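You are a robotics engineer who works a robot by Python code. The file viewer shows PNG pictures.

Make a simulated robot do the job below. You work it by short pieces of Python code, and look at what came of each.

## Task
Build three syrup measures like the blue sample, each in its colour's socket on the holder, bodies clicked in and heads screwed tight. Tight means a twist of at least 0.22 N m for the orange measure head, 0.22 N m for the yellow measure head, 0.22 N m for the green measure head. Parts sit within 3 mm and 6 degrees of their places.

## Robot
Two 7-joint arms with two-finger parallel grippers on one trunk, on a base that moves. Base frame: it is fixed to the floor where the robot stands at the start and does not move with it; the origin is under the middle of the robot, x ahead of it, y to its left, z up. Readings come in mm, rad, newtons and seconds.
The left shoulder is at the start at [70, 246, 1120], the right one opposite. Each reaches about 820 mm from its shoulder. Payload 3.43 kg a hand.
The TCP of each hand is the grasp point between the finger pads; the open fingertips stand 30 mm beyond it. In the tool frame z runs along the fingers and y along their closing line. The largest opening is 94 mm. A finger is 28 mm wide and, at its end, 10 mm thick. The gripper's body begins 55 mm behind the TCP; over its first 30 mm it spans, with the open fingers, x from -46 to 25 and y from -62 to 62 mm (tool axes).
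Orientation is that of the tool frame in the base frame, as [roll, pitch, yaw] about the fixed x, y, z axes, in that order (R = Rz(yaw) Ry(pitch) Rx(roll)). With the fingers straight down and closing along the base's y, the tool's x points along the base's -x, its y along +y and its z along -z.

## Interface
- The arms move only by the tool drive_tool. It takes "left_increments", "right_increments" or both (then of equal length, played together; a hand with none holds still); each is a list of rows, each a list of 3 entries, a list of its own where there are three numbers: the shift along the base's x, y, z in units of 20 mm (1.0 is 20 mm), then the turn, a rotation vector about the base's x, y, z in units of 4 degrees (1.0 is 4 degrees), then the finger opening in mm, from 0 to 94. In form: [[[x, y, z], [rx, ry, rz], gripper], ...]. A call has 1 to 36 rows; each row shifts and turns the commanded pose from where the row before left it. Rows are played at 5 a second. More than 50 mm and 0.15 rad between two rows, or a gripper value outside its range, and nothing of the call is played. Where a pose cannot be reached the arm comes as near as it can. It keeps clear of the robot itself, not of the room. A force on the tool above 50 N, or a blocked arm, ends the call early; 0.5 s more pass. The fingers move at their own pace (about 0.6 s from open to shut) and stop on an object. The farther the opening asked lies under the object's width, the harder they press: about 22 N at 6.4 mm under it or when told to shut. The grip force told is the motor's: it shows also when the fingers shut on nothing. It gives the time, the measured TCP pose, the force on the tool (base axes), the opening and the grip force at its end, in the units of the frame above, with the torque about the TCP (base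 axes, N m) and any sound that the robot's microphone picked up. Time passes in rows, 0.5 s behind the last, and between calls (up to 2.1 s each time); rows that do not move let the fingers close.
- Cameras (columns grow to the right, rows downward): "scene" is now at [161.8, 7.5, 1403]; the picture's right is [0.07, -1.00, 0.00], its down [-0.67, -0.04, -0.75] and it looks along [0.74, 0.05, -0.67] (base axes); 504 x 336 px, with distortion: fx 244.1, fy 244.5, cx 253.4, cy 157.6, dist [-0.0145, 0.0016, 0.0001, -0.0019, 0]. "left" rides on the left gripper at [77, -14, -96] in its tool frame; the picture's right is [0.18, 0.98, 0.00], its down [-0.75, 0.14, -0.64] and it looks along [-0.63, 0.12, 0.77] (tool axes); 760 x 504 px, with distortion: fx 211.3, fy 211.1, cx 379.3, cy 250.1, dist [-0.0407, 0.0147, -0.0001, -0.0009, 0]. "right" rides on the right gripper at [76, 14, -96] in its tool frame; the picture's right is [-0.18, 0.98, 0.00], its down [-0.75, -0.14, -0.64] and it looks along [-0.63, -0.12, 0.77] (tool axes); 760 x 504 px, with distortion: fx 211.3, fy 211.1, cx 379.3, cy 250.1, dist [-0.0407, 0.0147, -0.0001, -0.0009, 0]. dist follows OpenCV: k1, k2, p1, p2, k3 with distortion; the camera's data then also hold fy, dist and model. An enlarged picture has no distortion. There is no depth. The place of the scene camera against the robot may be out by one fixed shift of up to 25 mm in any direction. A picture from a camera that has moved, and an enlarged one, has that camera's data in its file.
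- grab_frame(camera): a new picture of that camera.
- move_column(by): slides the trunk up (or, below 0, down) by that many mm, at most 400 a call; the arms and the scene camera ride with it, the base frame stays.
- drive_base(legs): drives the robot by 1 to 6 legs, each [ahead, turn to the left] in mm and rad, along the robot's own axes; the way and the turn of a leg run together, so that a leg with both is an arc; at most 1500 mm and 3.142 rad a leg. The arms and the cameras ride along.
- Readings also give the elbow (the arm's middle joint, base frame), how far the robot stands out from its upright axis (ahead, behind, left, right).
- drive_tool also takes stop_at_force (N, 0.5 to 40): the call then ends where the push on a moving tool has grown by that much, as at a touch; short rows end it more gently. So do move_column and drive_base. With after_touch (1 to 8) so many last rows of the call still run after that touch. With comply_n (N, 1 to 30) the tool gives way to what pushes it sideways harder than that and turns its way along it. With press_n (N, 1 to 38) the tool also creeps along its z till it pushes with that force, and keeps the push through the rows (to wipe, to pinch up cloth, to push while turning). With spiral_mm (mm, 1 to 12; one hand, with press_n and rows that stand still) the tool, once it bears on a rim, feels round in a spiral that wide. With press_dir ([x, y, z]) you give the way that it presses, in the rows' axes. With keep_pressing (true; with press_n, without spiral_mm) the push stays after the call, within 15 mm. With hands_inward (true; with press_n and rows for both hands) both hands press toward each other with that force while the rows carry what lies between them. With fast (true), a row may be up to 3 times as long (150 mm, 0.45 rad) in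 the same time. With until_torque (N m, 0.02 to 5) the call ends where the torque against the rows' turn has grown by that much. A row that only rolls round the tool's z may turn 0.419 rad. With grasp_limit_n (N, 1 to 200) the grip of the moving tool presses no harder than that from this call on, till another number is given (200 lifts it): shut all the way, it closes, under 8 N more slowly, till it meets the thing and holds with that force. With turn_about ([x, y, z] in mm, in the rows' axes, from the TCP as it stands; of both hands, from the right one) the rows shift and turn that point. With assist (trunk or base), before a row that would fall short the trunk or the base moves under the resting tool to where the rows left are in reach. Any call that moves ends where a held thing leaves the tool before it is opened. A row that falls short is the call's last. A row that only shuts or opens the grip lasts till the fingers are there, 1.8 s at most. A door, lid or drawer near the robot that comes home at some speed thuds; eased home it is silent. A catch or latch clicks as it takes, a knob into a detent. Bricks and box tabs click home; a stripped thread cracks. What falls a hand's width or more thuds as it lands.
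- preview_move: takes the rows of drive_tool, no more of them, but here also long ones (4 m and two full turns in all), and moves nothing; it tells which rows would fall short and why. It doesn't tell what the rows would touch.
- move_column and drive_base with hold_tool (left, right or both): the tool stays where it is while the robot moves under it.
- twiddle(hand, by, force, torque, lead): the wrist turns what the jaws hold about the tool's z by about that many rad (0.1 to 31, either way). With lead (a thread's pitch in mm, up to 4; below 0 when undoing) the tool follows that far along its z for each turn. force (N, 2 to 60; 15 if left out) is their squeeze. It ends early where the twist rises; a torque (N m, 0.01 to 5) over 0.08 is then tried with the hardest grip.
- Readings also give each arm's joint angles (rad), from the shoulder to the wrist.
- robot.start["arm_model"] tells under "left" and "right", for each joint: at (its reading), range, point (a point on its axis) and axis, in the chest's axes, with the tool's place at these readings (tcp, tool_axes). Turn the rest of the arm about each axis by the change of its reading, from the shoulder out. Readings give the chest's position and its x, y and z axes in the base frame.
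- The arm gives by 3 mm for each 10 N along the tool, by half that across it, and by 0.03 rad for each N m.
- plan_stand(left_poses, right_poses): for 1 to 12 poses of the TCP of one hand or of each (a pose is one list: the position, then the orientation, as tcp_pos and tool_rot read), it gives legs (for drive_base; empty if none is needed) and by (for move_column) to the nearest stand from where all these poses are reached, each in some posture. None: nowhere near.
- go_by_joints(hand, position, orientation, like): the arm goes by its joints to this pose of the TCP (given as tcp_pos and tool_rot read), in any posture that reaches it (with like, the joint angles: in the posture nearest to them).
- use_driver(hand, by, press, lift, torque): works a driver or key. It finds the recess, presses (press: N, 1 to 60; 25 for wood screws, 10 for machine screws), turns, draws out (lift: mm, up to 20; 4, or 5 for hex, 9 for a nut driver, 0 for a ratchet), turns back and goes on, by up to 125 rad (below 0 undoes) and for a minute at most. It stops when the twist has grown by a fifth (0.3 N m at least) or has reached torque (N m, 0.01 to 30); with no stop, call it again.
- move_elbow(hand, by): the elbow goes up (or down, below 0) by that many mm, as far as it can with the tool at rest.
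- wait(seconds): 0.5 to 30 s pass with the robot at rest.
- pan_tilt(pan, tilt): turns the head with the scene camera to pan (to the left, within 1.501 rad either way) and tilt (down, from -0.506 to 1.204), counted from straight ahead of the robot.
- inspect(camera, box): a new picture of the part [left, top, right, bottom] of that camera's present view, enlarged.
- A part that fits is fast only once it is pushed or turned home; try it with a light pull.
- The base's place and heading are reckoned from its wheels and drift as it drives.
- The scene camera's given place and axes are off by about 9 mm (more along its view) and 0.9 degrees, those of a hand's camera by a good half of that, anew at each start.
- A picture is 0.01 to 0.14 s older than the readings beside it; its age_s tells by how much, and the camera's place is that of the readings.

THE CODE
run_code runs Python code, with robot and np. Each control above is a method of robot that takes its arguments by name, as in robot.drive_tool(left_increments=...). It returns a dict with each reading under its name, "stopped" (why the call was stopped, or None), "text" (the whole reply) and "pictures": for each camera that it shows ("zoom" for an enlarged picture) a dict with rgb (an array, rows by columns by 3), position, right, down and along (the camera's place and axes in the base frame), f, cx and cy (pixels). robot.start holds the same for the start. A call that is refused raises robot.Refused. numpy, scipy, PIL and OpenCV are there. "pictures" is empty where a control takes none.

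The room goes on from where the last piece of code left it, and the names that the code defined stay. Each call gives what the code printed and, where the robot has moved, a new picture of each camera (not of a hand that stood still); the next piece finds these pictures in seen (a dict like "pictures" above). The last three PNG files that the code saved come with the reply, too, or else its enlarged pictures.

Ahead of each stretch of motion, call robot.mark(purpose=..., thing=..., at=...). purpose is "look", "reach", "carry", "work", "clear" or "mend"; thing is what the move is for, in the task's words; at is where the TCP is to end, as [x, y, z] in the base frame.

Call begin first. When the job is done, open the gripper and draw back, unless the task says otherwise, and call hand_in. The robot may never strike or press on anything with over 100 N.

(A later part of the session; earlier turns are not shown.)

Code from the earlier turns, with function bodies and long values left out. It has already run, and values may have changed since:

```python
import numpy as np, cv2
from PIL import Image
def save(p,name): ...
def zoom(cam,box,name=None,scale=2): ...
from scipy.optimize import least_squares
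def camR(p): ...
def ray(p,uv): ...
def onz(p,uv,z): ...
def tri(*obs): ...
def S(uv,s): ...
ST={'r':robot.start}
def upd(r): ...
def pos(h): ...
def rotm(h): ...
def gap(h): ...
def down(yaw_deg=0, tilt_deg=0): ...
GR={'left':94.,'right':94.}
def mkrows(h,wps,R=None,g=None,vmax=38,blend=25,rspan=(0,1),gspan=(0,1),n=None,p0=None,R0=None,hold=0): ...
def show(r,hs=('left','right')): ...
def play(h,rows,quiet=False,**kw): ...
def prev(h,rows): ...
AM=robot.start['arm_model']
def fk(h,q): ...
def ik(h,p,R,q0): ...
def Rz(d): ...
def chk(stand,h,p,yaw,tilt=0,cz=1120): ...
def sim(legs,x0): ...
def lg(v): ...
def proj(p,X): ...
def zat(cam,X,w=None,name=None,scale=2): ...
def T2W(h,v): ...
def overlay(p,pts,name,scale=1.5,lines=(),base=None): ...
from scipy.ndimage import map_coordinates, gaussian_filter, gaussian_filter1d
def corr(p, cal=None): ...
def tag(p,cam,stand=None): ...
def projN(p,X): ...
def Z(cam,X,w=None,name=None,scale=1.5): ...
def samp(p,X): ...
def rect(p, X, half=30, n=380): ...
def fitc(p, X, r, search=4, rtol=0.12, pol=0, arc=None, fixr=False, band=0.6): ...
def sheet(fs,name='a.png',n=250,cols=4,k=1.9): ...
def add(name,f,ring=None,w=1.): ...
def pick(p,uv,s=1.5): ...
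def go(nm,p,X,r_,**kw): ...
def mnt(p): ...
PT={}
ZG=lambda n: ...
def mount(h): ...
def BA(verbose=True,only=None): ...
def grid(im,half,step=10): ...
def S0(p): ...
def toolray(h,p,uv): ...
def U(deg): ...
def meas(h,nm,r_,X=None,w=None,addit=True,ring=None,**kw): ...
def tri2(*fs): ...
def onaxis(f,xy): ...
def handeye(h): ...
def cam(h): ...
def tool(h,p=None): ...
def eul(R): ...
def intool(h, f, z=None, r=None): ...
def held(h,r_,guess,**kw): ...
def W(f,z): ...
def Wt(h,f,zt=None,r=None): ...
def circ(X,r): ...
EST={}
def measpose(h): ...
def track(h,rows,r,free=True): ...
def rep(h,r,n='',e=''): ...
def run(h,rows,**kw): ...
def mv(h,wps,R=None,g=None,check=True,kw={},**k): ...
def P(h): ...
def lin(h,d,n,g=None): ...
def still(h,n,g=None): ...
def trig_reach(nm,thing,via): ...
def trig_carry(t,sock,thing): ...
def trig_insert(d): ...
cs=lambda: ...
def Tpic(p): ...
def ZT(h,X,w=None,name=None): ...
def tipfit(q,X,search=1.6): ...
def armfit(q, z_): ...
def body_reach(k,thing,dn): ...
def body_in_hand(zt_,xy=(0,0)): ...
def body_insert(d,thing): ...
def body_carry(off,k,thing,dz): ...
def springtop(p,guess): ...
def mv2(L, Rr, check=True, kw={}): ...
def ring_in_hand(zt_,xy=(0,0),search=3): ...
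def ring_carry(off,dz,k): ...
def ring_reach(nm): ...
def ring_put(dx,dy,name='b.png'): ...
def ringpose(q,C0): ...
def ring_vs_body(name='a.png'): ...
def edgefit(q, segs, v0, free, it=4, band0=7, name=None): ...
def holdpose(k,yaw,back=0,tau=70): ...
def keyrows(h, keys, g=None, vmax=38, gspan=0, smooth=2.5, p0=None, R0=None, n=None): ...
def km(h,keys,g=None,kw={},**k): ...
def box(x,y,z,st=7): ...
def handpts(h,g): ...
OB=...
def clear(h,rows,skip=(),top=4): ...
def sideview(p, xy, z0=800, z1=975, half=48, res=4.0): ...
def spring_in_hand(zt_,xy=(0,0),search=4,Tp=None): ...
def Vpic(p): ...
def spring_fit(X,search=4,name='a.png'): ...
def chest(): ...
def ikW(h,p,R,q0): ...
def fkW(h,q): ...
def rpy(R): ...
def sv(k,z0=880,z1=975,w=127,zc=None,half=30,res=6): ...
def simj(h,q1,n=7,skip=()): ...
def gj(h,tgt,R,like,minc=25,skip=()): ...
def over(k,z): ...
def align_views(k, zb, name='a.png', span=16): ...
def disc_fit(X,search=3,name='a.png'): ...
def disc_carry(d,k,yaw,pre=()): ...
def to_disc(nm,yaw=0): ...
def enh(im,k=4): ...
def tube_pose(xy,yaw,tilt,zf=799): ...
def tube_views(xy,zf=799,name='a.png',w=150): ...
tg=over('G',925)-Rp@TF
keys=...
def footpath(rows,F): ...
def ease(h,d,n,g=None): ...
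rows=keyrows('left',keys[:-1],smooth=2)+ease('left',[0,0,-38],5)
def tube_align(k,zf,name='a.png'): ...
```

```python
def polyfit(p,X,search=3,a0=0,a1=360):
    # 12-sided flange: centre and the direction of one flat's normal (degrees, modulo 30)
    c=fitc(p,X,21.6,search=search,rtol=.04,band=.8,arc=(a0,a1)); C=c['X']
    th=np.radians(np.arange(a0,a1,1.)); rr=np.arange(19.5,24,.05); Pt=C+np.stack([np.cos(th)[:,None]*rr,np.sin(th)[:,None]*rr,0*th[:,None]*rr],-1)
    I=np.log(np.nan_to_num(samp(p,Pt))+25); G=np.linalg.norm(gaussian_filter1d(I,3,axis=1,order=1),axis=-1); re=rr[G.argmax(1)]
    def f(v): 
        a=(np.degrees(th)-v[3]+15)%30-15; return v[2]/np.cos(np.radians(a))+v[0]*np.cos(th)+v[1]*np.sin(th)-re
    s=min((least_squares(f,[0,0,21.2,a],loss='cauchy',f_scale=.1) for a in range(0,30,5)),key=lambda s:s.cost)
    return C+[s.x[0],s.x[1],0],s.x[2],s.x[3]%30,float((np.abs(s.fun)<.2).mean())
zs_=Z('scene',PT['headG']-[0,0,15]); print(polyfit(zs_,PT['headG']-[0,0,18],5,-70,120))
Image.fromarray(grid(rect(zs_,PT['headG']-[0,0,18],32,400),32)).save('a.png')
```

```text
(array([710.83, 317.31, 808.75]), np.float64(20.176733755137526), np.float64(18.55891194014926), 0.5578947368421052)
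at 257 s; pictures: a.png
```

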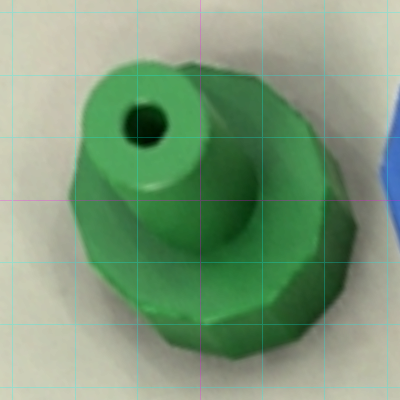

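```python
OB['rodG']=(*PT['sockG'][:2],18,940); del OB['tube1']
robot.mark(purpose='clear',thing='clear tube',at=(P('left')+[0,0,55]).tolist())
run('left',still('left',1,60))
def head_fit(nm,name='a.png'):
    X=PT[nm]; z=Z('left',X-[0,0,12])
    h=fitc(z,X,3.3,search=4,rtol=.06,band=.25,pol=1); b=fitc(z,h['X']+[0,0,.7],9.7,search=1,rtol=.06,band=.3,arc=(-110,110))
    pf=polyfit(z,np.r_[h['X'][:2],799],2,100+np.degrees(np.arctan2(*(-EST['left'][1][1::-1,0]))),260+np.degrees(np.arctan2(*(-EST['left'][1][1::-1,0]))))
    print('hole',h['X'],round(h['inl'],2),'boss',b['X'],round(b['r'],2),round(b['inl'],2),'foot',pf); Image.fromarray(z['rgb']).save(name); return b['X'],pf
p=P('left'); g=np.r_[PT['headG'][:2],832]; Rh=down(-13)
keys=[(p+[-4,8,60],EST['left'][1]),([745,40,1010],down(-38,6)),([780,250,965],Rh),(g+[12,-5,70],Rh),(g+[0,0,30],Rh)]
rows=keyrows('left',keys,60)+ease('left',[0,0,-30],4,60); assert clear('left',rows,skip=('rodG','flangeG'))>1.5; prev('left',rows)
robot.mark(purpose='reach',thing='green head',at=g.tolist())
r=run('left',rows); X,pf=head_fit('headG'); print(X-tool('left')[0],r['left_elbow'])
Image.fromarray(sv('G',865,955,w=160,res=6)).save('b.png')
```

```text
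left 1 at [ 639.83 -209.67  947.73] dev [ 0.4   0.98 -2.03] eul [ -0.15 -15.08 -61.78] F [0.4, 0.0, -0.8] T [0.01, 0.01, -0.01] gap 60.1 0.1 q [2.04, 0.05, 1.14, 1.63, -0.97, -1.17, 1.14] t 258.1
   stopped: None {'left_mean force': [0.1, 0.27, 0.67]}
clearance [('table', (3.0, 24)), ('headG', (6.8, 21)), ('other', (30.2, 0)), ('sample', (37.5, 24))]
every row is in reach
left 25 at [709.64 316.77 832.15] dev [-0.3  -1.2   0.38] eul [ -0.01   0.04 -13.08] F [-1.6, 0.5, 0.0] T [0.0, 0.0, 0.0] gap 60.1 0.0 q [2.48, 2.27, 0.56, 2.33, -1.32, -2.22, 1.27] t 263.6
hole [710.52 315.98 826.75] 1.0 boss [709.95 316.02 827.45] 9.85 0.96 foot (array([709.34, 316.36, 799.  ]), np.float64(19.43972773882494), np.float64(14.814710216397412), 0.5125)
[ 0.32  0.01 -4.4 ] [442.2, 515.0, 968.1]
at 264 s; pictures: scene, left, a.png, b.png
```

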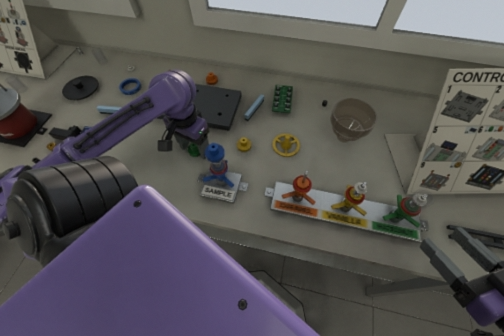

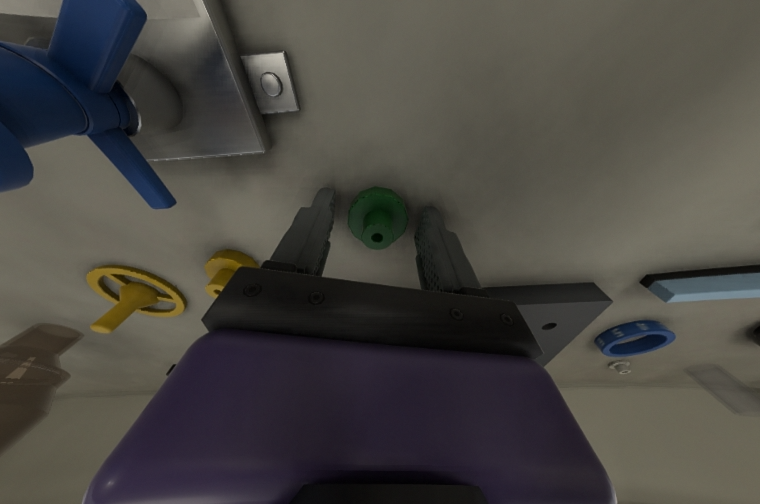

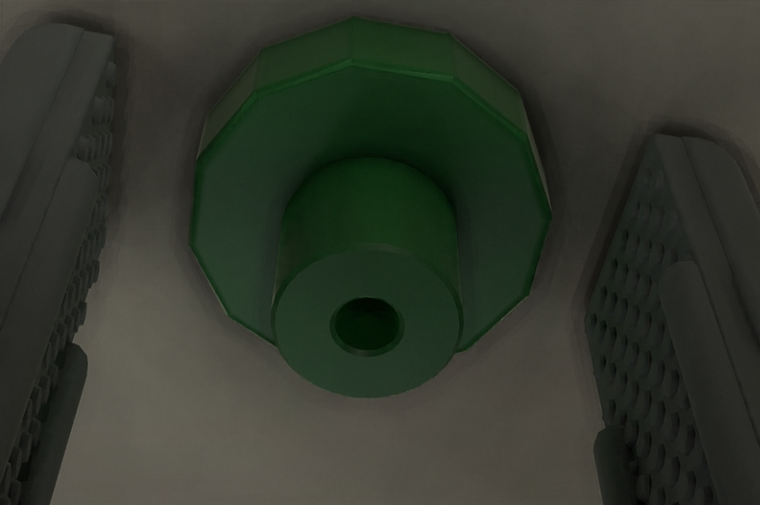

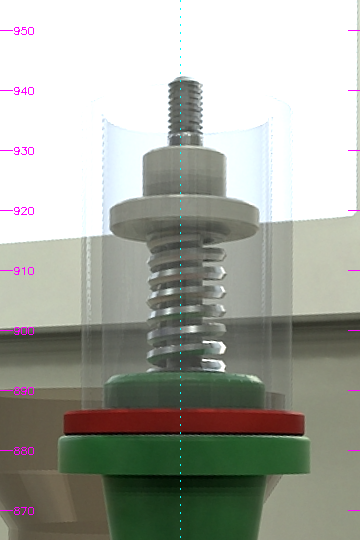

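```python
run('left',lin('left',[0,.1,-.5],1,0)+still('left',2,0))
X,pf=head_fit('headG'); pt,R=tool('left'); HT=R.T@(X-pt); print('head top in tool',HT)
p=P('left'); SB=p[2]-798.7
robot.mark(purpose='carry',thing='green head',at=over('G',936+SB).tolist())
r=km('left',[(p+[0,0,35],Rh),(p+[15,-5,75],Rh),([800,250,975],Rh),([800,170,1005],down(-25))],vmax=28)
```

```text
left 3 at [709.58 316.51 831.83] dev [-0.15 -0.92  0.46] eul [ -0.02   0.07 -13.13] F [-0.9, -0.4, 0.6] T [0.0, -0.01, -0.01] gap 39.8 21.9 q [2.48, 2.27, 0.56, 2.33, -1.32, -2.22, 1.27] t 264.5
   stopped: None {'left_mean force': [-0.06, 0.01, 0.45]}
hole [710.44 315.74 826.75] 0.98 boss [709.87 315.78 827.45] 9.85 0.97 foot (array([710.24, 315.66, 799.  ]), np.float64(20.25629000443051), np.float64(17.139811735056778), 0.55)
head top in tool [-0.21 -0.08  4.17]
left 13 at [ 800.17  171.11 1004.66] dev [ 0.42  2.78 -0.84] eul [  0.04  -0.   -24.96] F [-0.9, -0.5, 0.1] T [0.0, -0.01, 0.0] gap 39.8 21.6 q [2.51, 1.13, 0.72, 1.99, -0.69, -1.77, 1.22] t 267.6
   elbow [623.6, 458.1, 1222.3]
at 268 s; pictures: scene, left, a.png
```

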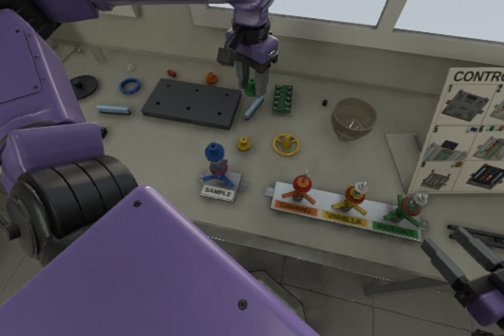

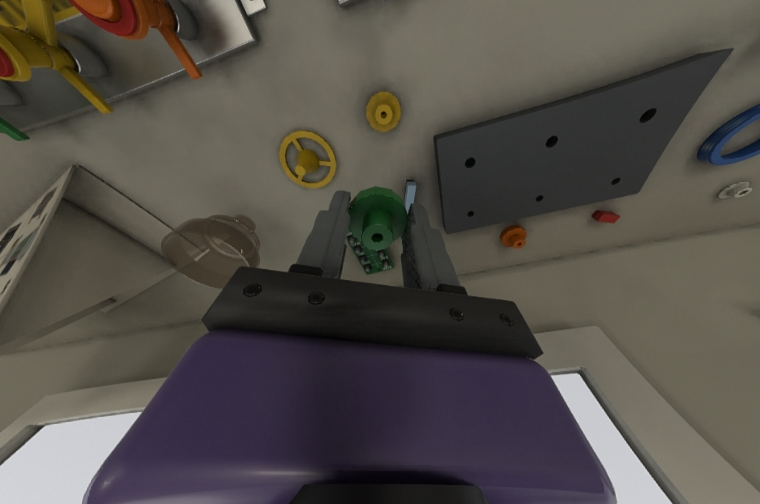

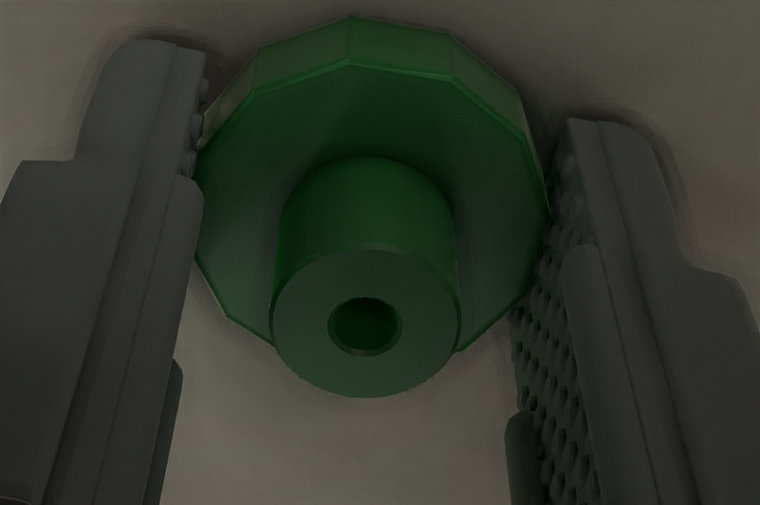

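```python
Rp=down(-62); tg=over('G',939.5+5.5+SB)
keys=[([730,0,1008],down(-45)),(tg+[10,40,26],Rp),(tg+[0,0,16],Rp)]
rows=keyrows('left',keys,smooth=2)+ease('left',[0,0,-16],3); assert clear('left',rows)>3; prev('left',rows)
r=run('left',rows); print(r['left_elbow'])
def head_align(k,zb,name='a.png'):
    xy=PT['sock'+k][:2]; p_=Z('right',np.r_[xy,zb-3]); a=sideview(p_,xy,zb-26,zb+22,24,12)
    pt,R=tool('left'); z=Z('left',np.r_[xy,zb-25],w=140); q=Tpic(z)
    yy,zz=np.meshgrid(np.arange(24,-24,-1/12),np.arange(zb+10,zb-134,-1/4)-pt[2])
    q['rgb']=np.clip(.45*enh(z['rgb'],3)+1.0*z['rgb'],0,255).astype(np.uint8)
    b=np.nan_to_num(samp(q,np.stack([0*yy,yy,zz],-1))).astype(np.uint8).copy()
    for y in range(0,b.shape[0],8): b[y:y+2,288]=(0,255,255)
    Image.fromarray(np.hstack([a[:576,:576],b[:576,:576]])).save(name)
    dd=xy-p_['position'][:2]; dd/=np.linalg.norm(dd); print('12 px/mm | side view right =',np.round([dd[1],-dd[0]],2),'| left view right =',np.round(-R[:2,1],2))
    ri=fitc(q,[0,0,881.3-pt[2]],20,search=3,fixr=True,arc=(125,235),band=.3); print('ring foot in hand frame',ri['X'],ri['inl'])
head_align('G',948)
```

```text
clearance [('rodG', (8.1, 16)), ('rodY', (41.7, 9)), ('flangeG', (57.1, 16)), ('other', (65.0, 16))]
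every row is in reach
left 17 at [ 642.32 -213.09  978.21] dev [ 0.95 -0.05  0.2 ] eul [  0.    -0.06 -61.95] F [-0.2, 0.3, -1.1] T [0.0, 0.04, -0.02] gap 39.8 21.7 q [2.05, -0.07, 1.16, 1.34, -0.54, -1.54, 1.03] t 271.4
[644.2, 115.2, 1241.5]
12 px/mm | side view right = [ 0.44 -0.9 ] | left view right = [-0.88 -0.47]
ring foot in hand frame [  1.58  -1.31 -97.66] 1.0
at 271 s; pictures: scene, left, a.png
```

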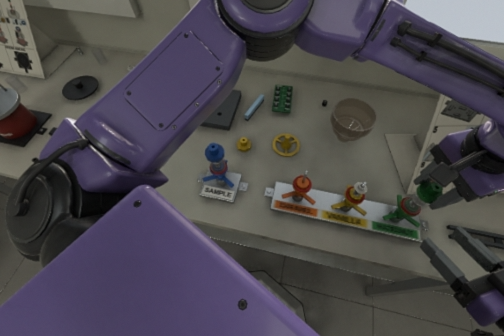

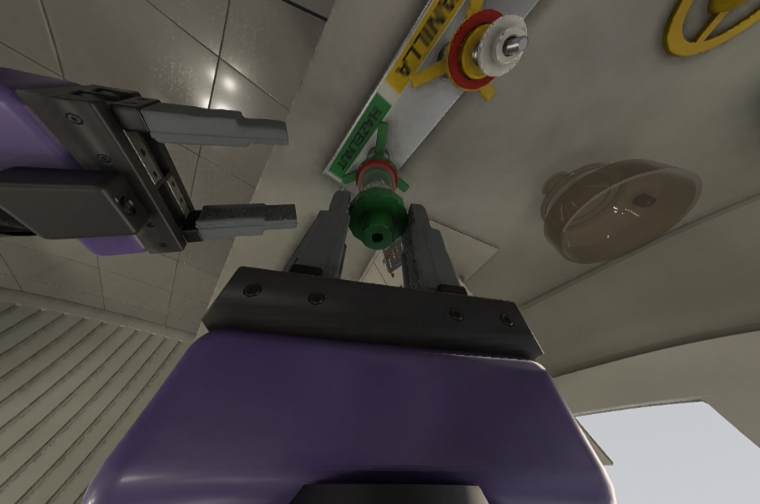

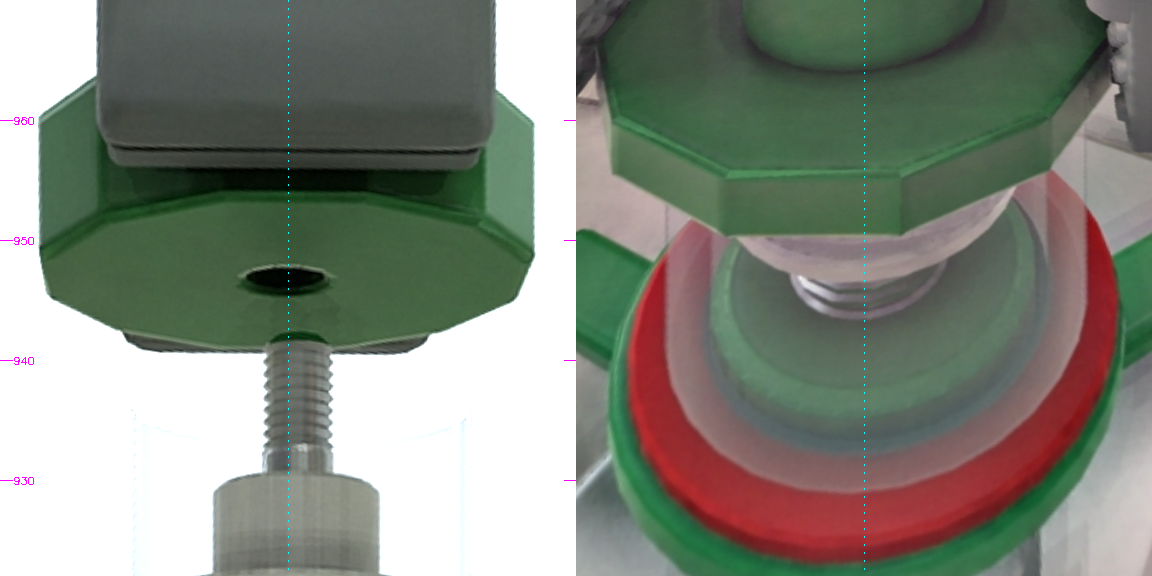

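```python
r=run('left',lin('left',[.11,-1.0,-1],1)+lin('left',[0,0,-9],9),stop_at_force=3)
head_align('G',948)
```

```text
left 10 at [ 641.53 -213.94  972.27] dev [-0.9   0.16  4.06] eul [  0.05  -0.1  -61.92] F [0.4, 0.6, 0.8] T [0.01, -0.02, 0.02] gap 39.8 22.0 q [2.04, -0.08, 1.15, 1.34, -0.55, -1.53, 1.03] t 273.6
   stopped: stopped in row 9 (left hand): the force on the tool changed by as much as was asked; the commanded pose now lies on the row's line, as far along as the tool got {'stopped in row 9 (left hand)': "the force on the tool changed by as much as was asked; the commanded pose now lies on the row's line, as far along as the tool got"}
12 px/mm | side view right = [ 0.44 -0.9 ] | left view right = [-0.88 -0.47]
ring foot in hand frame [  0.47  -0.4  -91.14] 1.0
at 274 s; pictures: scene, left, a.png
```

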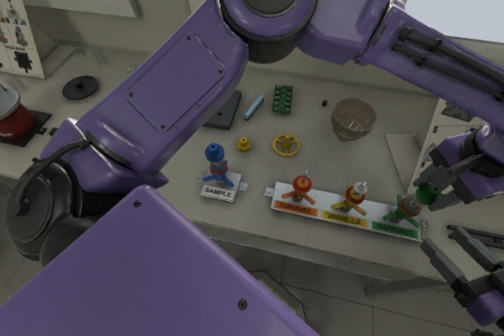

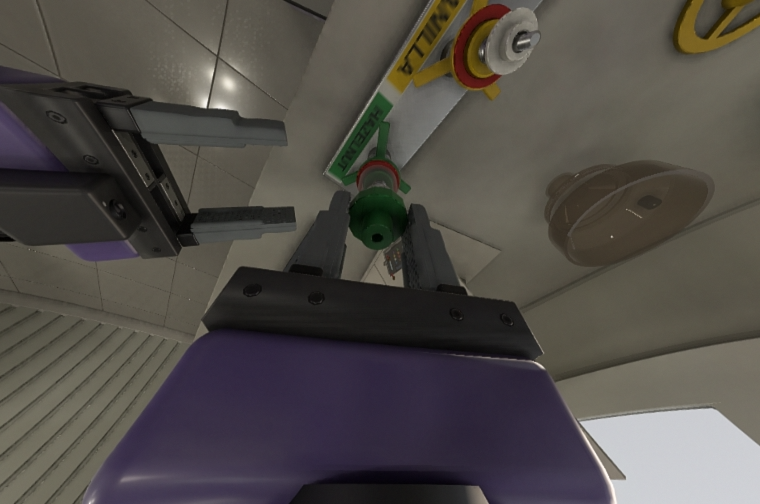

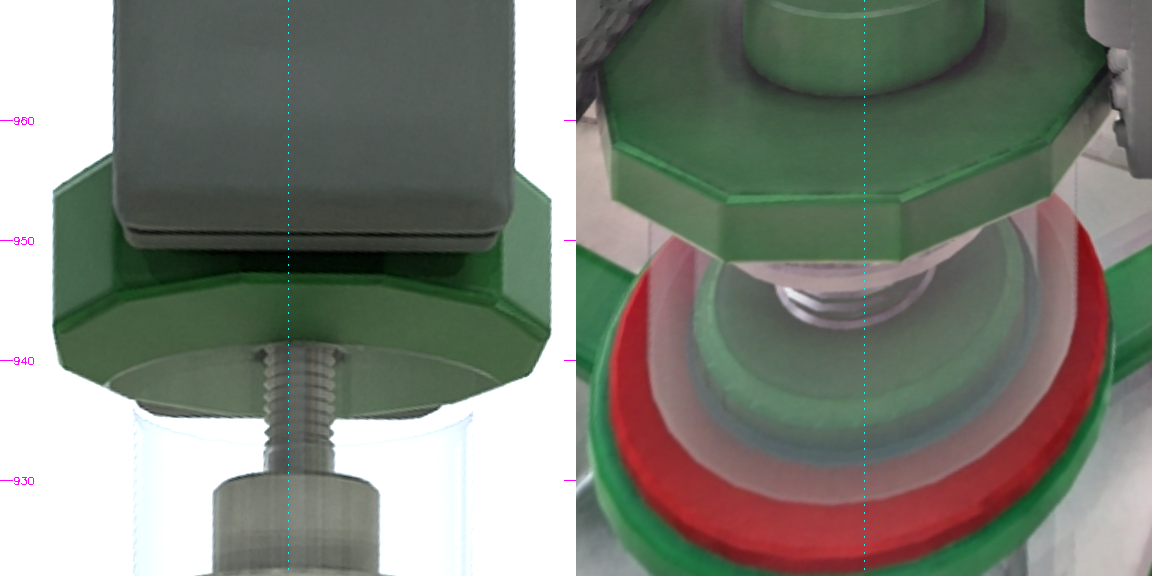

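```python
EST['right']=(measpose('right')[0],EST['right'][1])
hp,hR=holdpose('G',30); hp=hp+[0,0,1]+.3*np.array([.44,-.9,0])
rows=mkrows('right',[hp],hR,60,p0=EST['right'][0],R0=EST['right'][1],vmax=20); c=clear('right',rows,top=6); prev('right',rows)
assert c>3
robot.mark(purpose='reach',thing='green body',at=hp.tolist())
r=run('right',rows); print(r['right_elbow'])
def hold_check(k,name='a.png'):
    xy=PT['sock'+k][:2]; z=Z('right',np.r_[xy,880],w=200); pt,R=tool('right')
    q=Tpic(z); Fv=np.diag([-1.,1,-1])@R.T; c=Fv@(np.r_[xy,880]-pt); print('expected in hand frame',c); c[1]=0; up=Fv@[0,0,1]
    yy,zz=np.meshgrid(np.arange(40,-40,-1/8),np.arange(35,-50,-1/8)); b=np.clip(np.nan_to_num(samp(q,c+yy[...,None]*[0,1,0]+zz[...,None]*up))*1.5,0,255).astype(np.uint8).copy()
    for y in range(0,b.shape[0],8): b[y:y+2,320]=(0,255,255)
    Image.fromarray(b).save(name); print('8 px/mm, right =',np.round(-R[:2,1],2))
hold_check('G')
```

```text
clearance [('flangeG', (8.6, 5)), ('rodG', (11.6, 5)), ('table', (18.0, 6)), ('trigG', (19.1, 6)), ('trigY', (39.3, 6)), ('other', (41.4, 6))]
every row is in reach
right 7 at [ 625.85 -221.87  889.46] dev [-0.06  2.08 -0.11] eul [ -0.06 -69.9   30.15] F [0.0, 0.2, -0.1] T [-0.02, 0.02, 0.01] gap 60.1 0.0 q [2.96, 2.56, -0.17, 2.25, -1.72, -0.93, -0.38] t 275.7
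[147.8, -320.0, 876.1]
expected in hand frame [ -2.16  -1.41 -20.67]
8 px/mm, right = [ 0.5  -0.86]
at 276 s; pictures: scene, right, a.png
```

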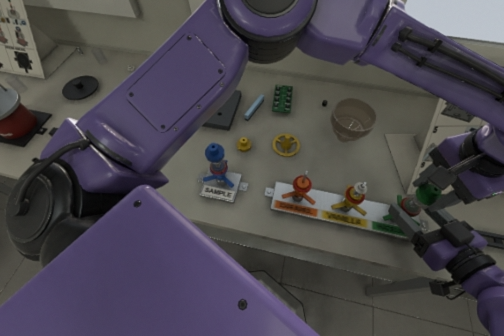

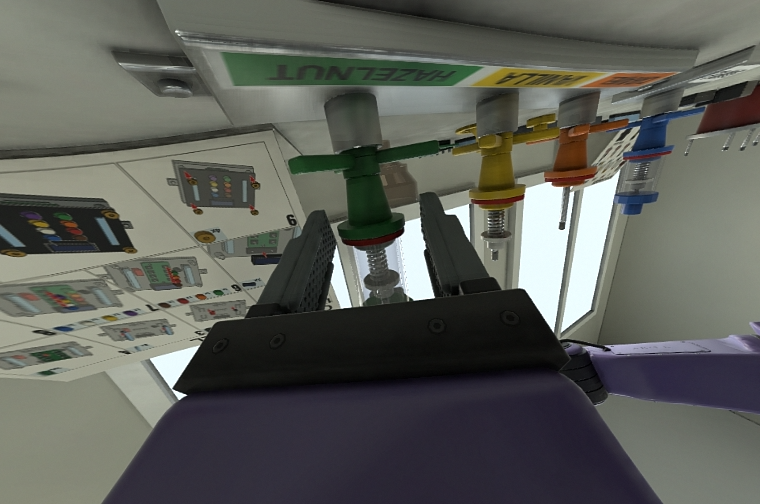

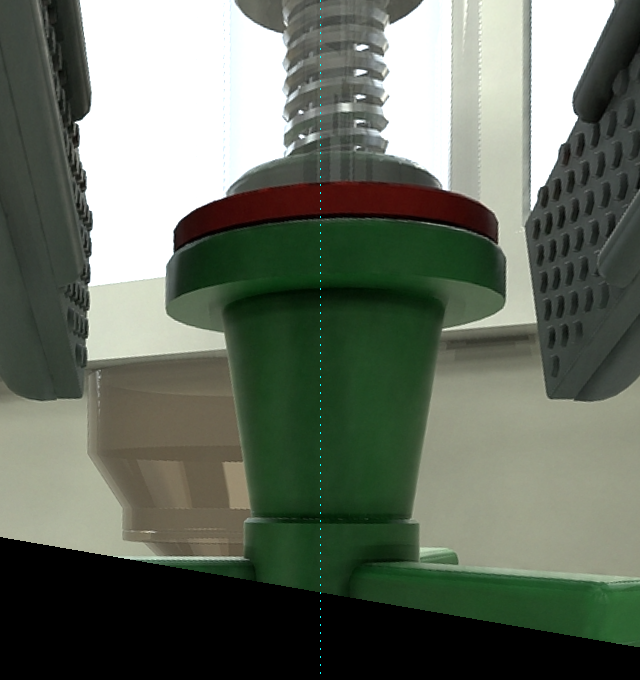

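```python
r=run('right',lin('right',np.array([.5,-.86,0])*1.75,1,50)+still('right',1,50)+still('right',3,0))
hold_check('G'); print(r['left_ft_force'],r['left_torque'])
```

```text
right 5 at [ 626.24 -223.    889.73] dev [-1.21  0.93  0.68] eul [ -0.08 -69.84  30.27] F [-0.5, 3.2, 0.0] T [0.0, -0.03, 0.0] gap 40.2 22.0 q [2.96, 2.55, -0.16, 2.24, -1.71, -0.94, -0.38] t 277.1
   stopped: None {'right_mean force': [-0.84, 1.82, 0.28]}
expected in hand frame [ -1.77   0.04 -23.18]
8 px/mm, right = [ 0.51 -0.86]
[0.1, -1.5, 0.1] [0.02, -0.11, 0.05]
at 277 s; pictures: scene, right, a.png
```

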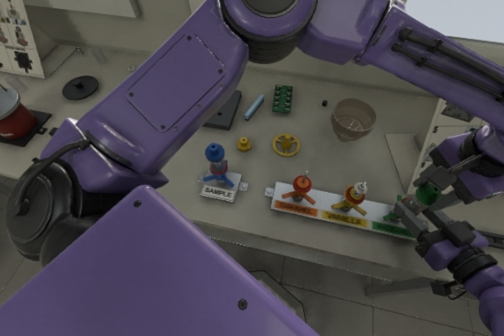

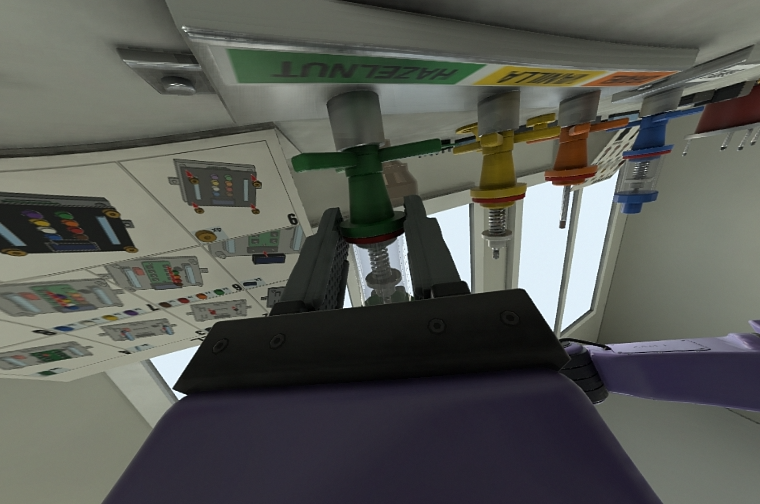

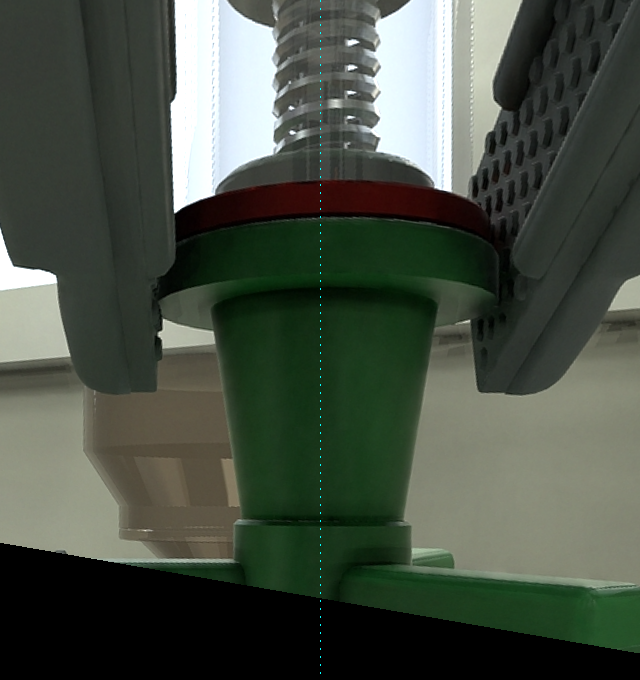

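```python
robot.mark(purpose='work',thing='green head',at=(P('left')-[0,0,3.5]).tolist())
def roll(h,deg,n):
    w=np.minimum(np.minimum(np.arange(n)+1,n-np.arange(n)),2.); w/=w.sum(); return [[[0,0,0],[0,0,float(-deg*a/4)],GR[h]] for a in w]
s0=Z('scene',over('G',930)); z0=tool('left')[0][2]
r=run('left',roll('left',200,11),press_n=3,until_torque=.15)
print('right',r['right_ft_force'],r['right_torque'],r['right_finger_gap'],'dz',tool('left')[0][2]-z0)
def headgap(k):
    xy=PT['sock'+k][:2]; p_=Z('right',np.r_[xy,925],w=140); return sideview(p_,xy,885,950,28,8)
Image.fromarray(headgap('G')).save('a.png')
```

```text
left 11 at [ 641.03 -214.    970.92] dev [-0.5  -0.06 -1.35] eul [-0.05 -0.07 98.06] F [0.9, 0.3, 3.0] T [0.14, -0.03, 0.02] gap 39.8 21.6 q [1.64, -0.01, 1.61, 1.34, -0.87, -1.99, -2.15] t 279.9
right [-1.0, 3.6, 0.1] [-0.08, -0.08, 0.03] 40.2 dz -2.217977520863087
at 280 s; pictures: scene, left, a.png
```

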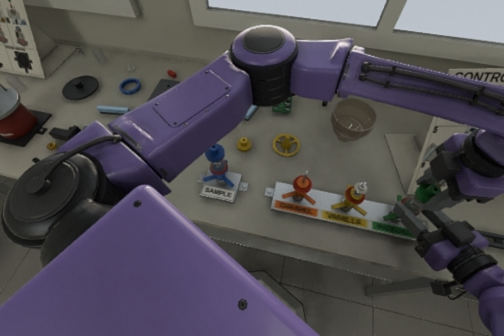

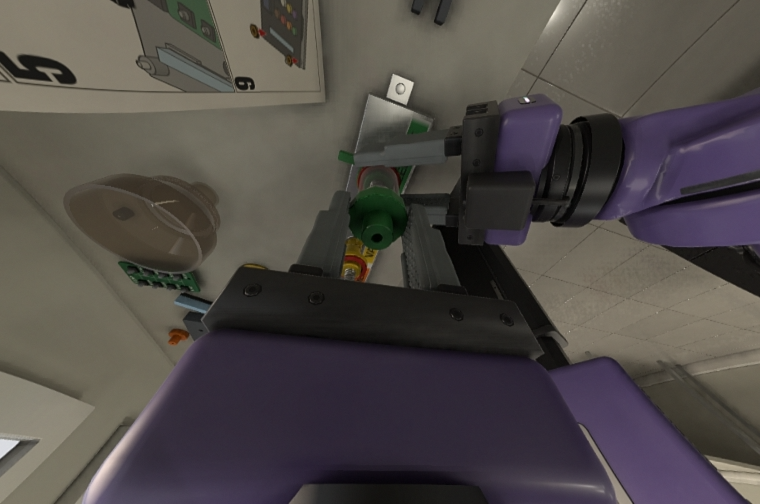

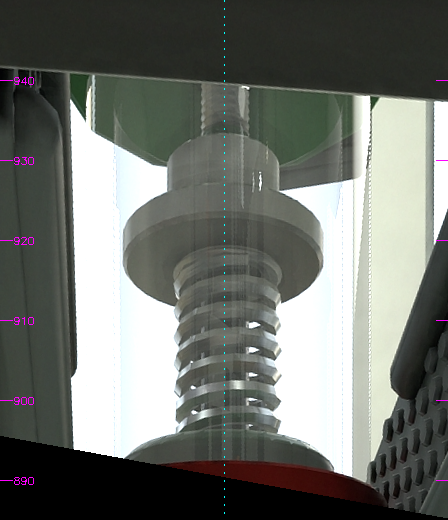

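```python
print(ST['r']['left_elbow']); g0=headgap('G')
def tw(by,torque=.29,lead=1.25):
    r=upd(robot.twiddle(hand='left',by=by,force=15,torque=torque,lead=lead)); EST['left']=measpose('left'); GR['left']=r['left_finger_gap']; rep('left',r)
    print('   right',r['right_ft_force'],r['right_torque'],r['right_finger_gap'],'elbow',r['left_elbow']); return r
r=tw(6.3)
Image.fromarray(np.hstack([g0[:260],headgap('G')[:260]])).save('a.png')
```

```text
[679.2, 118.6, 1143.6]
left  at [ 641.13 -214.17  970.57] dev  eul [-0.26 -0.04 96.93] F [0.5, -0.1, 1.4] T [-0.02, 0.0, -0.01] gap 61.1 0.1 q [1.99, -0.06, 1.21, 1.34, -0.6, -1.58, -2.44] t 305.3
   stopped: None {'left_mean force': [-0.13, -0.1, -0.11], 'fingers rolled': 6.301, 'strokes': 3}
   right [-0.4, 1.9, -0.2] [0.11, 0.02, 0.07] 40.2 elbow [650.3, 114.4, 1229.4]
at 305 s; pictures: scene, left, a.png
```

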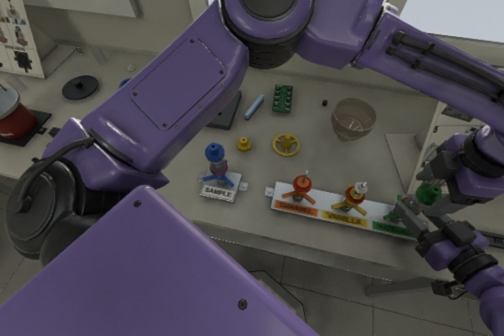

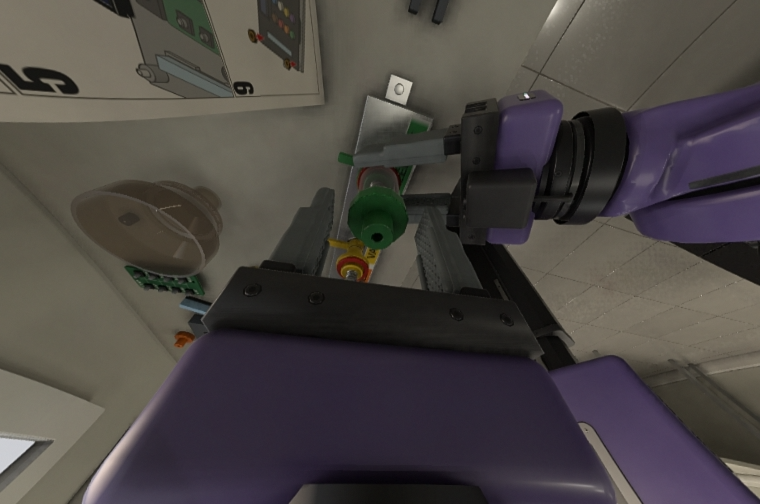

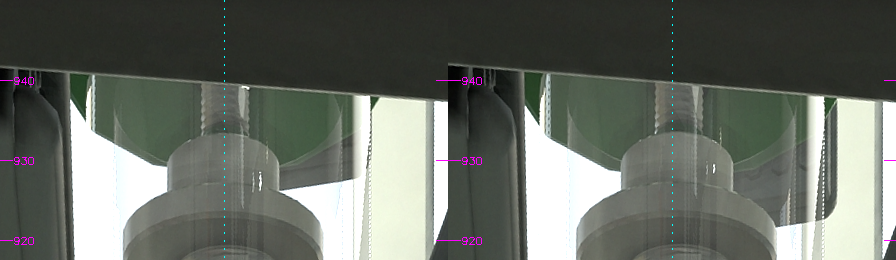

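```python
g1=headgap('G'); hold0=Z('right',over('G',850),w=200)
r=tw(22,lead=1.1); print(r['text'][-500:])
Image.fromarray(np.hstack([g1[:260],headgap('G')[:260]])).save('a.png')
```

```text
left  at [ 640.47 -215.16  970.18] dev  eul [ 0.84 -0.13 46.16] F [0.3, -0.9, -0.2] T [0.04, 0.01, 0.0] gap 61.1 0.1 q [1.58, -0.02, 1.68, 1.31, -0.87, -2.08, -3.01] t 368.6
   stopped: None {'left_mean force': [-0.11, -0.08, 0.04], 'fingers rolled': 12.392, 'strokes': 8}
   right [-1.9, 1.9, -0.3] [0.14, 0.08, 0.07] 40.2 elbow [675.5, 115.3, 1124.4]
[0.14, 0.08, 0.07]
right_finger_gap: 40.2
right_finger_force: 22.2
right_joint angles: [2.971, 2.546, -0.161, 2.248, -1.703, -0.941, -0.368]
right_elbow: [148.8, -323.9, 877.6]
trunk travel left (down, up): [-702.0, 138.0]
robot x, y, heading: [258.0, 70.7, -0.423]
stands out: [524.0, 272.0, 309.0, 480.0]
chest position: [262.5, 70.4, 1119.8]
chest axes: [[0.9112, -0.4119, 0.0001], [0.4119, 0.9112, -0.0001], [-0.0001, 0.0002, 1.0]]
head pan, tilt: [0.679, 1.021]
fingers rolled: 12.392
strokes: 8
at 369 s; pictures: scene, left, a.png
```

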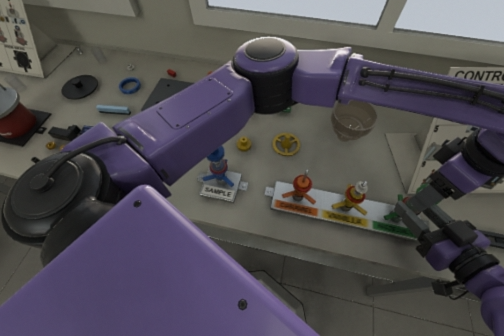

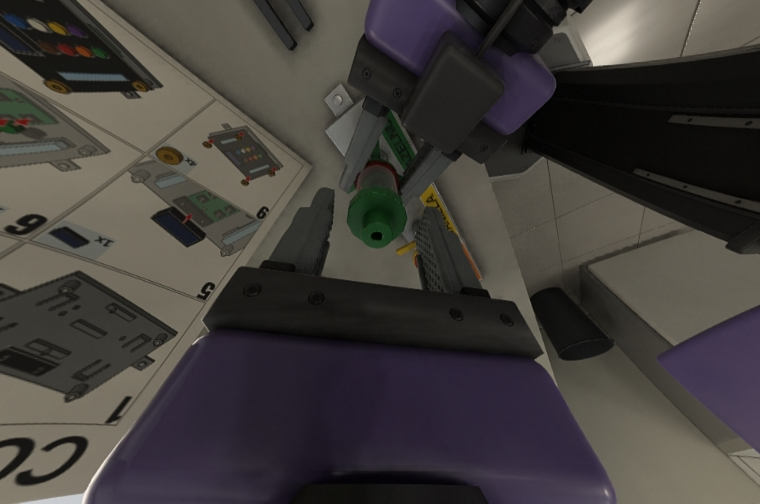

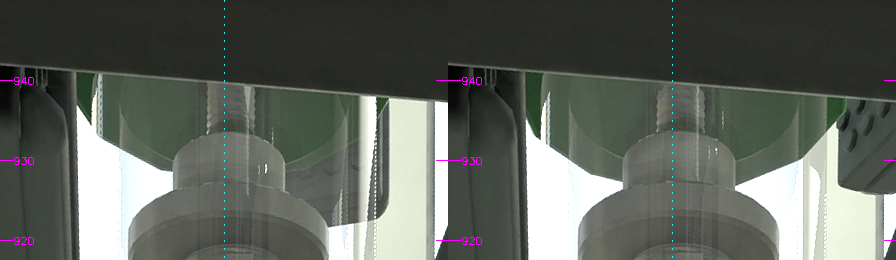

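```python
print([l for l in r['text'].split('\n') if not any(l.startswith(k) for k in('left_','right_','chest','head','stands','robot','trunk'))])
hold1=Z('right',over('G',850),w=200)
Image.fromarray(np.hstack([hold0['rgb'][60:420,60:660],hold1['rgb'][60:420,60:660]])).save('a.png')
z=Z('left',over('G',930),w=127); q=dict(z); q['rgb']=np.clip(.5*enh(z['rgb'],3)+z['rgb'],0,255).astype(np.uint8); Image.fromarray(q['rgb']).save('b.png')
h=fitc(z,over('G',963),3.3,search=3,rtol=.08,band=.25,pol=1); b=fitc(z,h['X'],9.85,search=1,rtol=.06,band=.3,arc=(-110+46,110+46)); print(h['X'],h['r'],b['X'],b['r'],tool('left')[0])
```

```text
['clock: 368.6', 'fingers rolled: 12.392', 'strokes: 8']
[ 641.02 -215.22  963.  ] 3.3745048971190155 [ 641.   -215.23  963.  ] 9.967350178626079 [ 640.34 -215.81  969.67]
at 369 s; pictures: a.png, b.png
```

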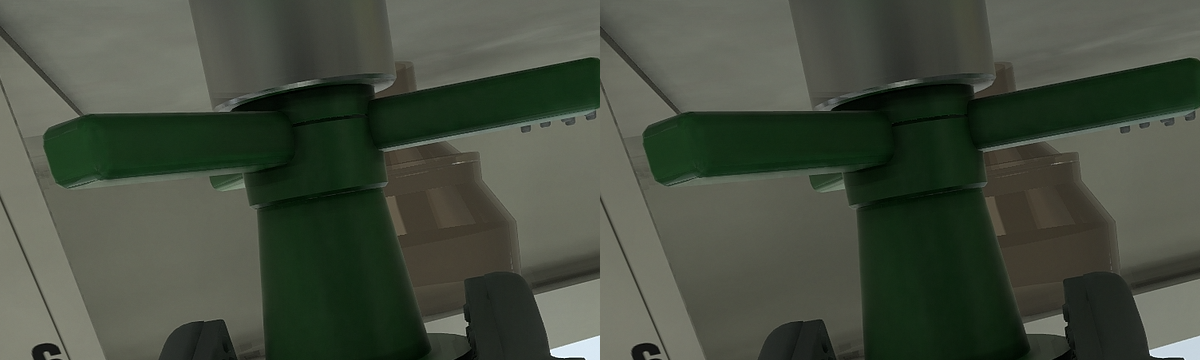

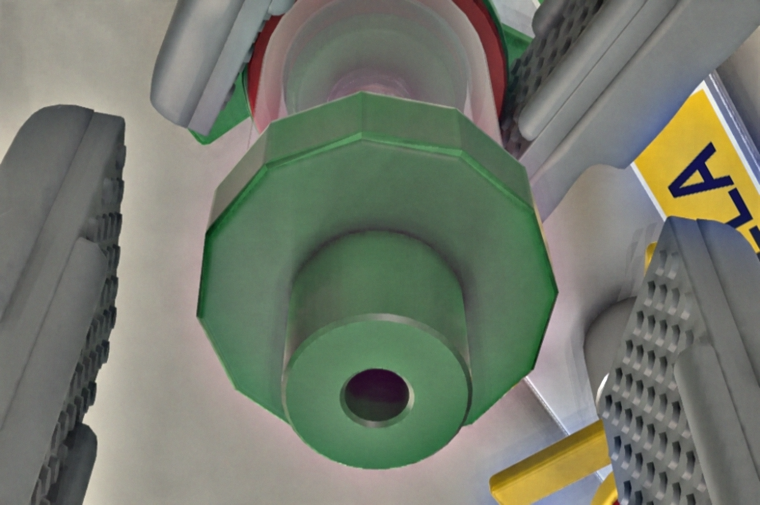

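```python
import inspect as _ins
Image.fromarray(headgap('G')).save('a.png')
Image.fromarray(cam('right')['rgb']).save('b.png')
Image.fromarray(cam('left')['rgb']).save('c.png')
```

```text
at 369 s; pictures: a.png, b.png, c.png
```

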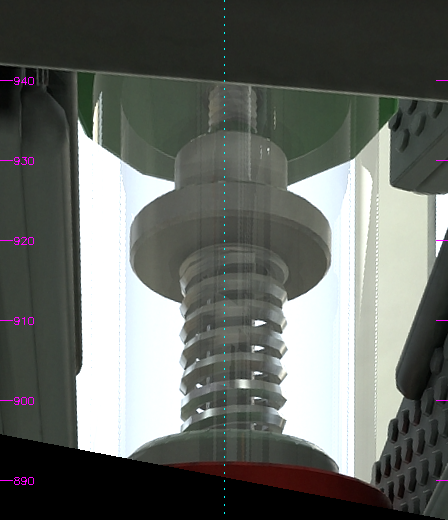

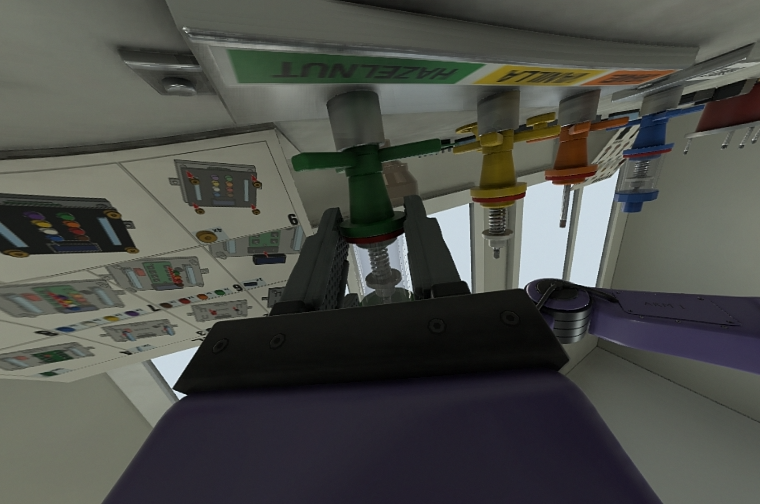

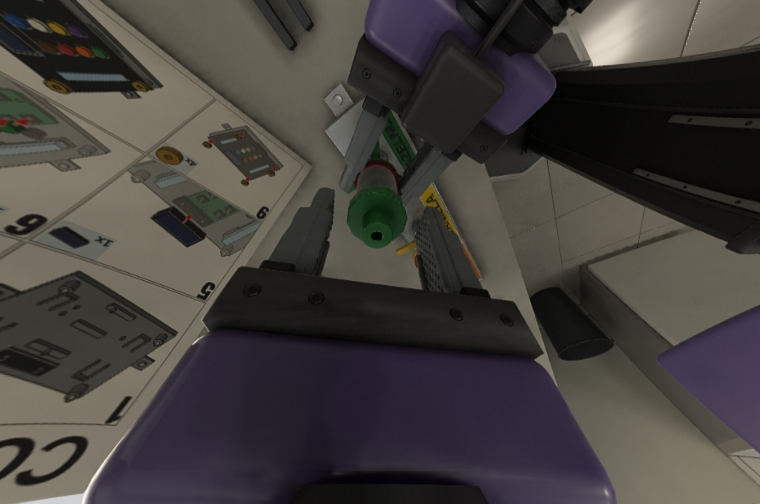

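```python
g2=headgap('G')
print(type(g0),getattr(g0,'shape',None),getattr(g1,'shape',None),type(hold0),type(hold1))
Image.fromarray(np.hstack([g0[:260],g1[:260],g2[:260]])).resize((2016,390)).save('a.png')
z=Z('right',np.r_[PT['sockG'][:2],932],w=100); Image.fromarray(enh(z['rgb'],2)[::-1,::-1]).save('b.png')
z=Z('scene',np.r_[PT['sockG'][:2],932],w=70); Image.fromarray(z['rgb']).save('c.png')
q=np.array(ST['r']['left_joint angles']); 
for d in (0,.3): 
    qq=q.copy(); qq[6]+=d; print(eul(fkW('left',qq)[1]))
print(AM['left']['range'])
```

```text
<class 'numpy.ndarray'> (520, 448, 3) (520, 448, 3) <class 'dict'> <class 'dict'>
[ 0.86 -0.09 46.21]
[ 0.79 -0.34 63.39]
[[-1.15192, 2.96706], [-0.40143, 2.56563], [-2.56563, 2.56563], [0.03491, 2.51327], [-2.86234, 2.86234], [-2.86234, 2.86234], [-3.00197, 3.00197]]
at 369 s; pictures: b.png, c.png
```

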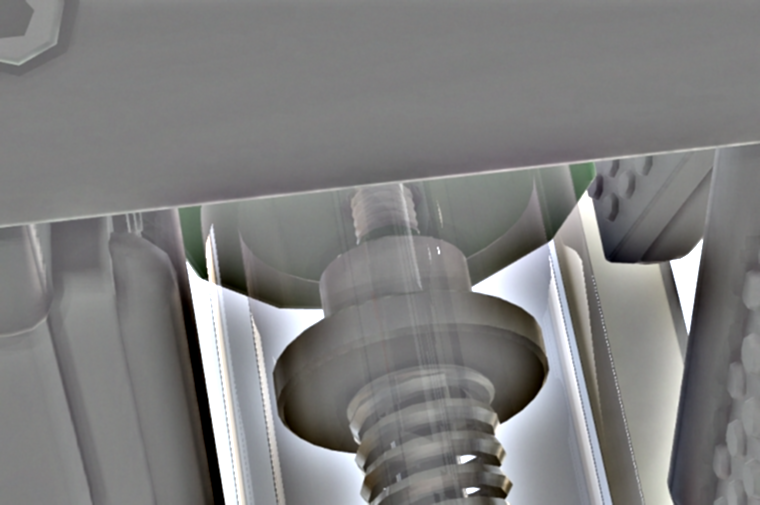

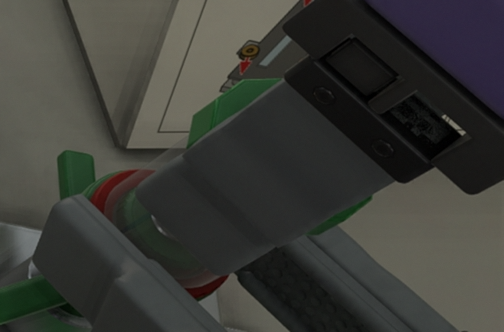

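```python
Image.fromarray(np.hstack([g0[:260],g1[:260],g2[:260]])).resize((2016,390)).save('a.png')
```

```text
at 369 s; pictures: none, as the robot has not moved
```

View a.png

```text
The path a.png is not an absolute path, it should start with `/`. Maybe you meant /a.png?
```

```python
Image.fromarray(np.hstack([g0[:260],g1[:260],g2[:260]])).resize((2016,390)).save('d.png')
import os; print(os.getcwd())
```

```text
/workdir/runs/start0
at 369 s; pictures: none, as the robot has not moved
```

```python
Image.fromarray(np.vstack([g0[:200],g1[:200],g2[:200]])).resize((672,900)).save('a.png')
```

```text
at 369 s; pictures: a.png
```

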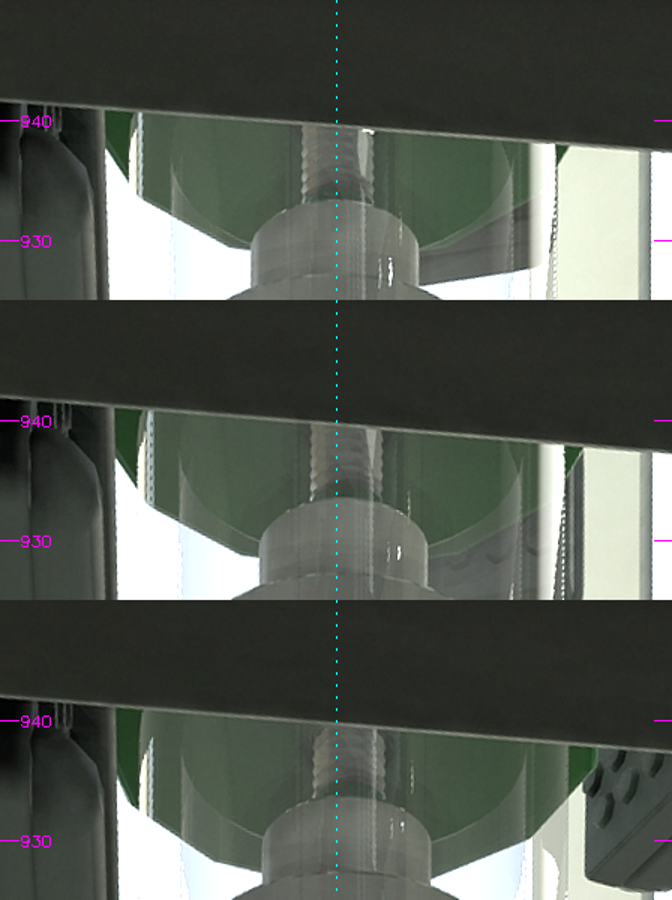

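```python
robot.mark(purpose='work',thing='green measure head',at=P('left').tolist())
r=tw(8,torque=.29,lead=1.0)
print(r['text'][-600:])
g3=headgap('G'); Image.fromarray(np.vstack([g2[:200],g3[:200]])).resize((672,600)).save('a.png')
```

```text
left  at [ 641.43 -216.13  969.23] dev  eul [  -0.54    0.07 -146.  ] F [-0.1, 0.3, -0.1] T [0.01, 0.02, 0.03] gap 61.5 0.2 q [2.18, -0.17, 0.98, 1.32, -0.34, -1.4, -0.6] t 398.9
   stopped: the twist at the wrist rose to the torque asked for {'left_mean force': [0.01, -0.07, -0.02], 'fingers rolled': 3.264, 'strokes': 4}
   right [-0.3, 0.5, 0.3] [0.0, 0.03, 0.03] 40.2 elbow [614.0, 100.6, 1267.8]
mean force: [-0.49, 0.52, 0.54]
right_torque: [0.0, 0.03, 0.03]
right_finger_gap: 40.2
right_finger_force: 22.1
right_joint angles: [2.964, 2.546, -0.159, 2.253, -1.714, -0.935, -0.367]
right_elbow: [146.7, -322.0, 876.6]
trunk travel left (down, up): [-699.0, 141.0]
robot x, y, heading: [258.0, 70.7, -0.423]
stands out: [521.0, 272.0, 309.0, 479.0]
chest position: [262.5, 70.2, 1119.8]
chest axes: [[0.9112, -0.412, 0.0], [0.412, 0.9112, 0.0001], [-0.0001, -0.0001, 1.0]]
head pan, tilt: [0.679, 1.021]
fingers rolled: 3.264
strokes: 4
stopped: the twist at the wrist rose to the torque asked for
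at 399 s; pictures: scene, left, a.png
```

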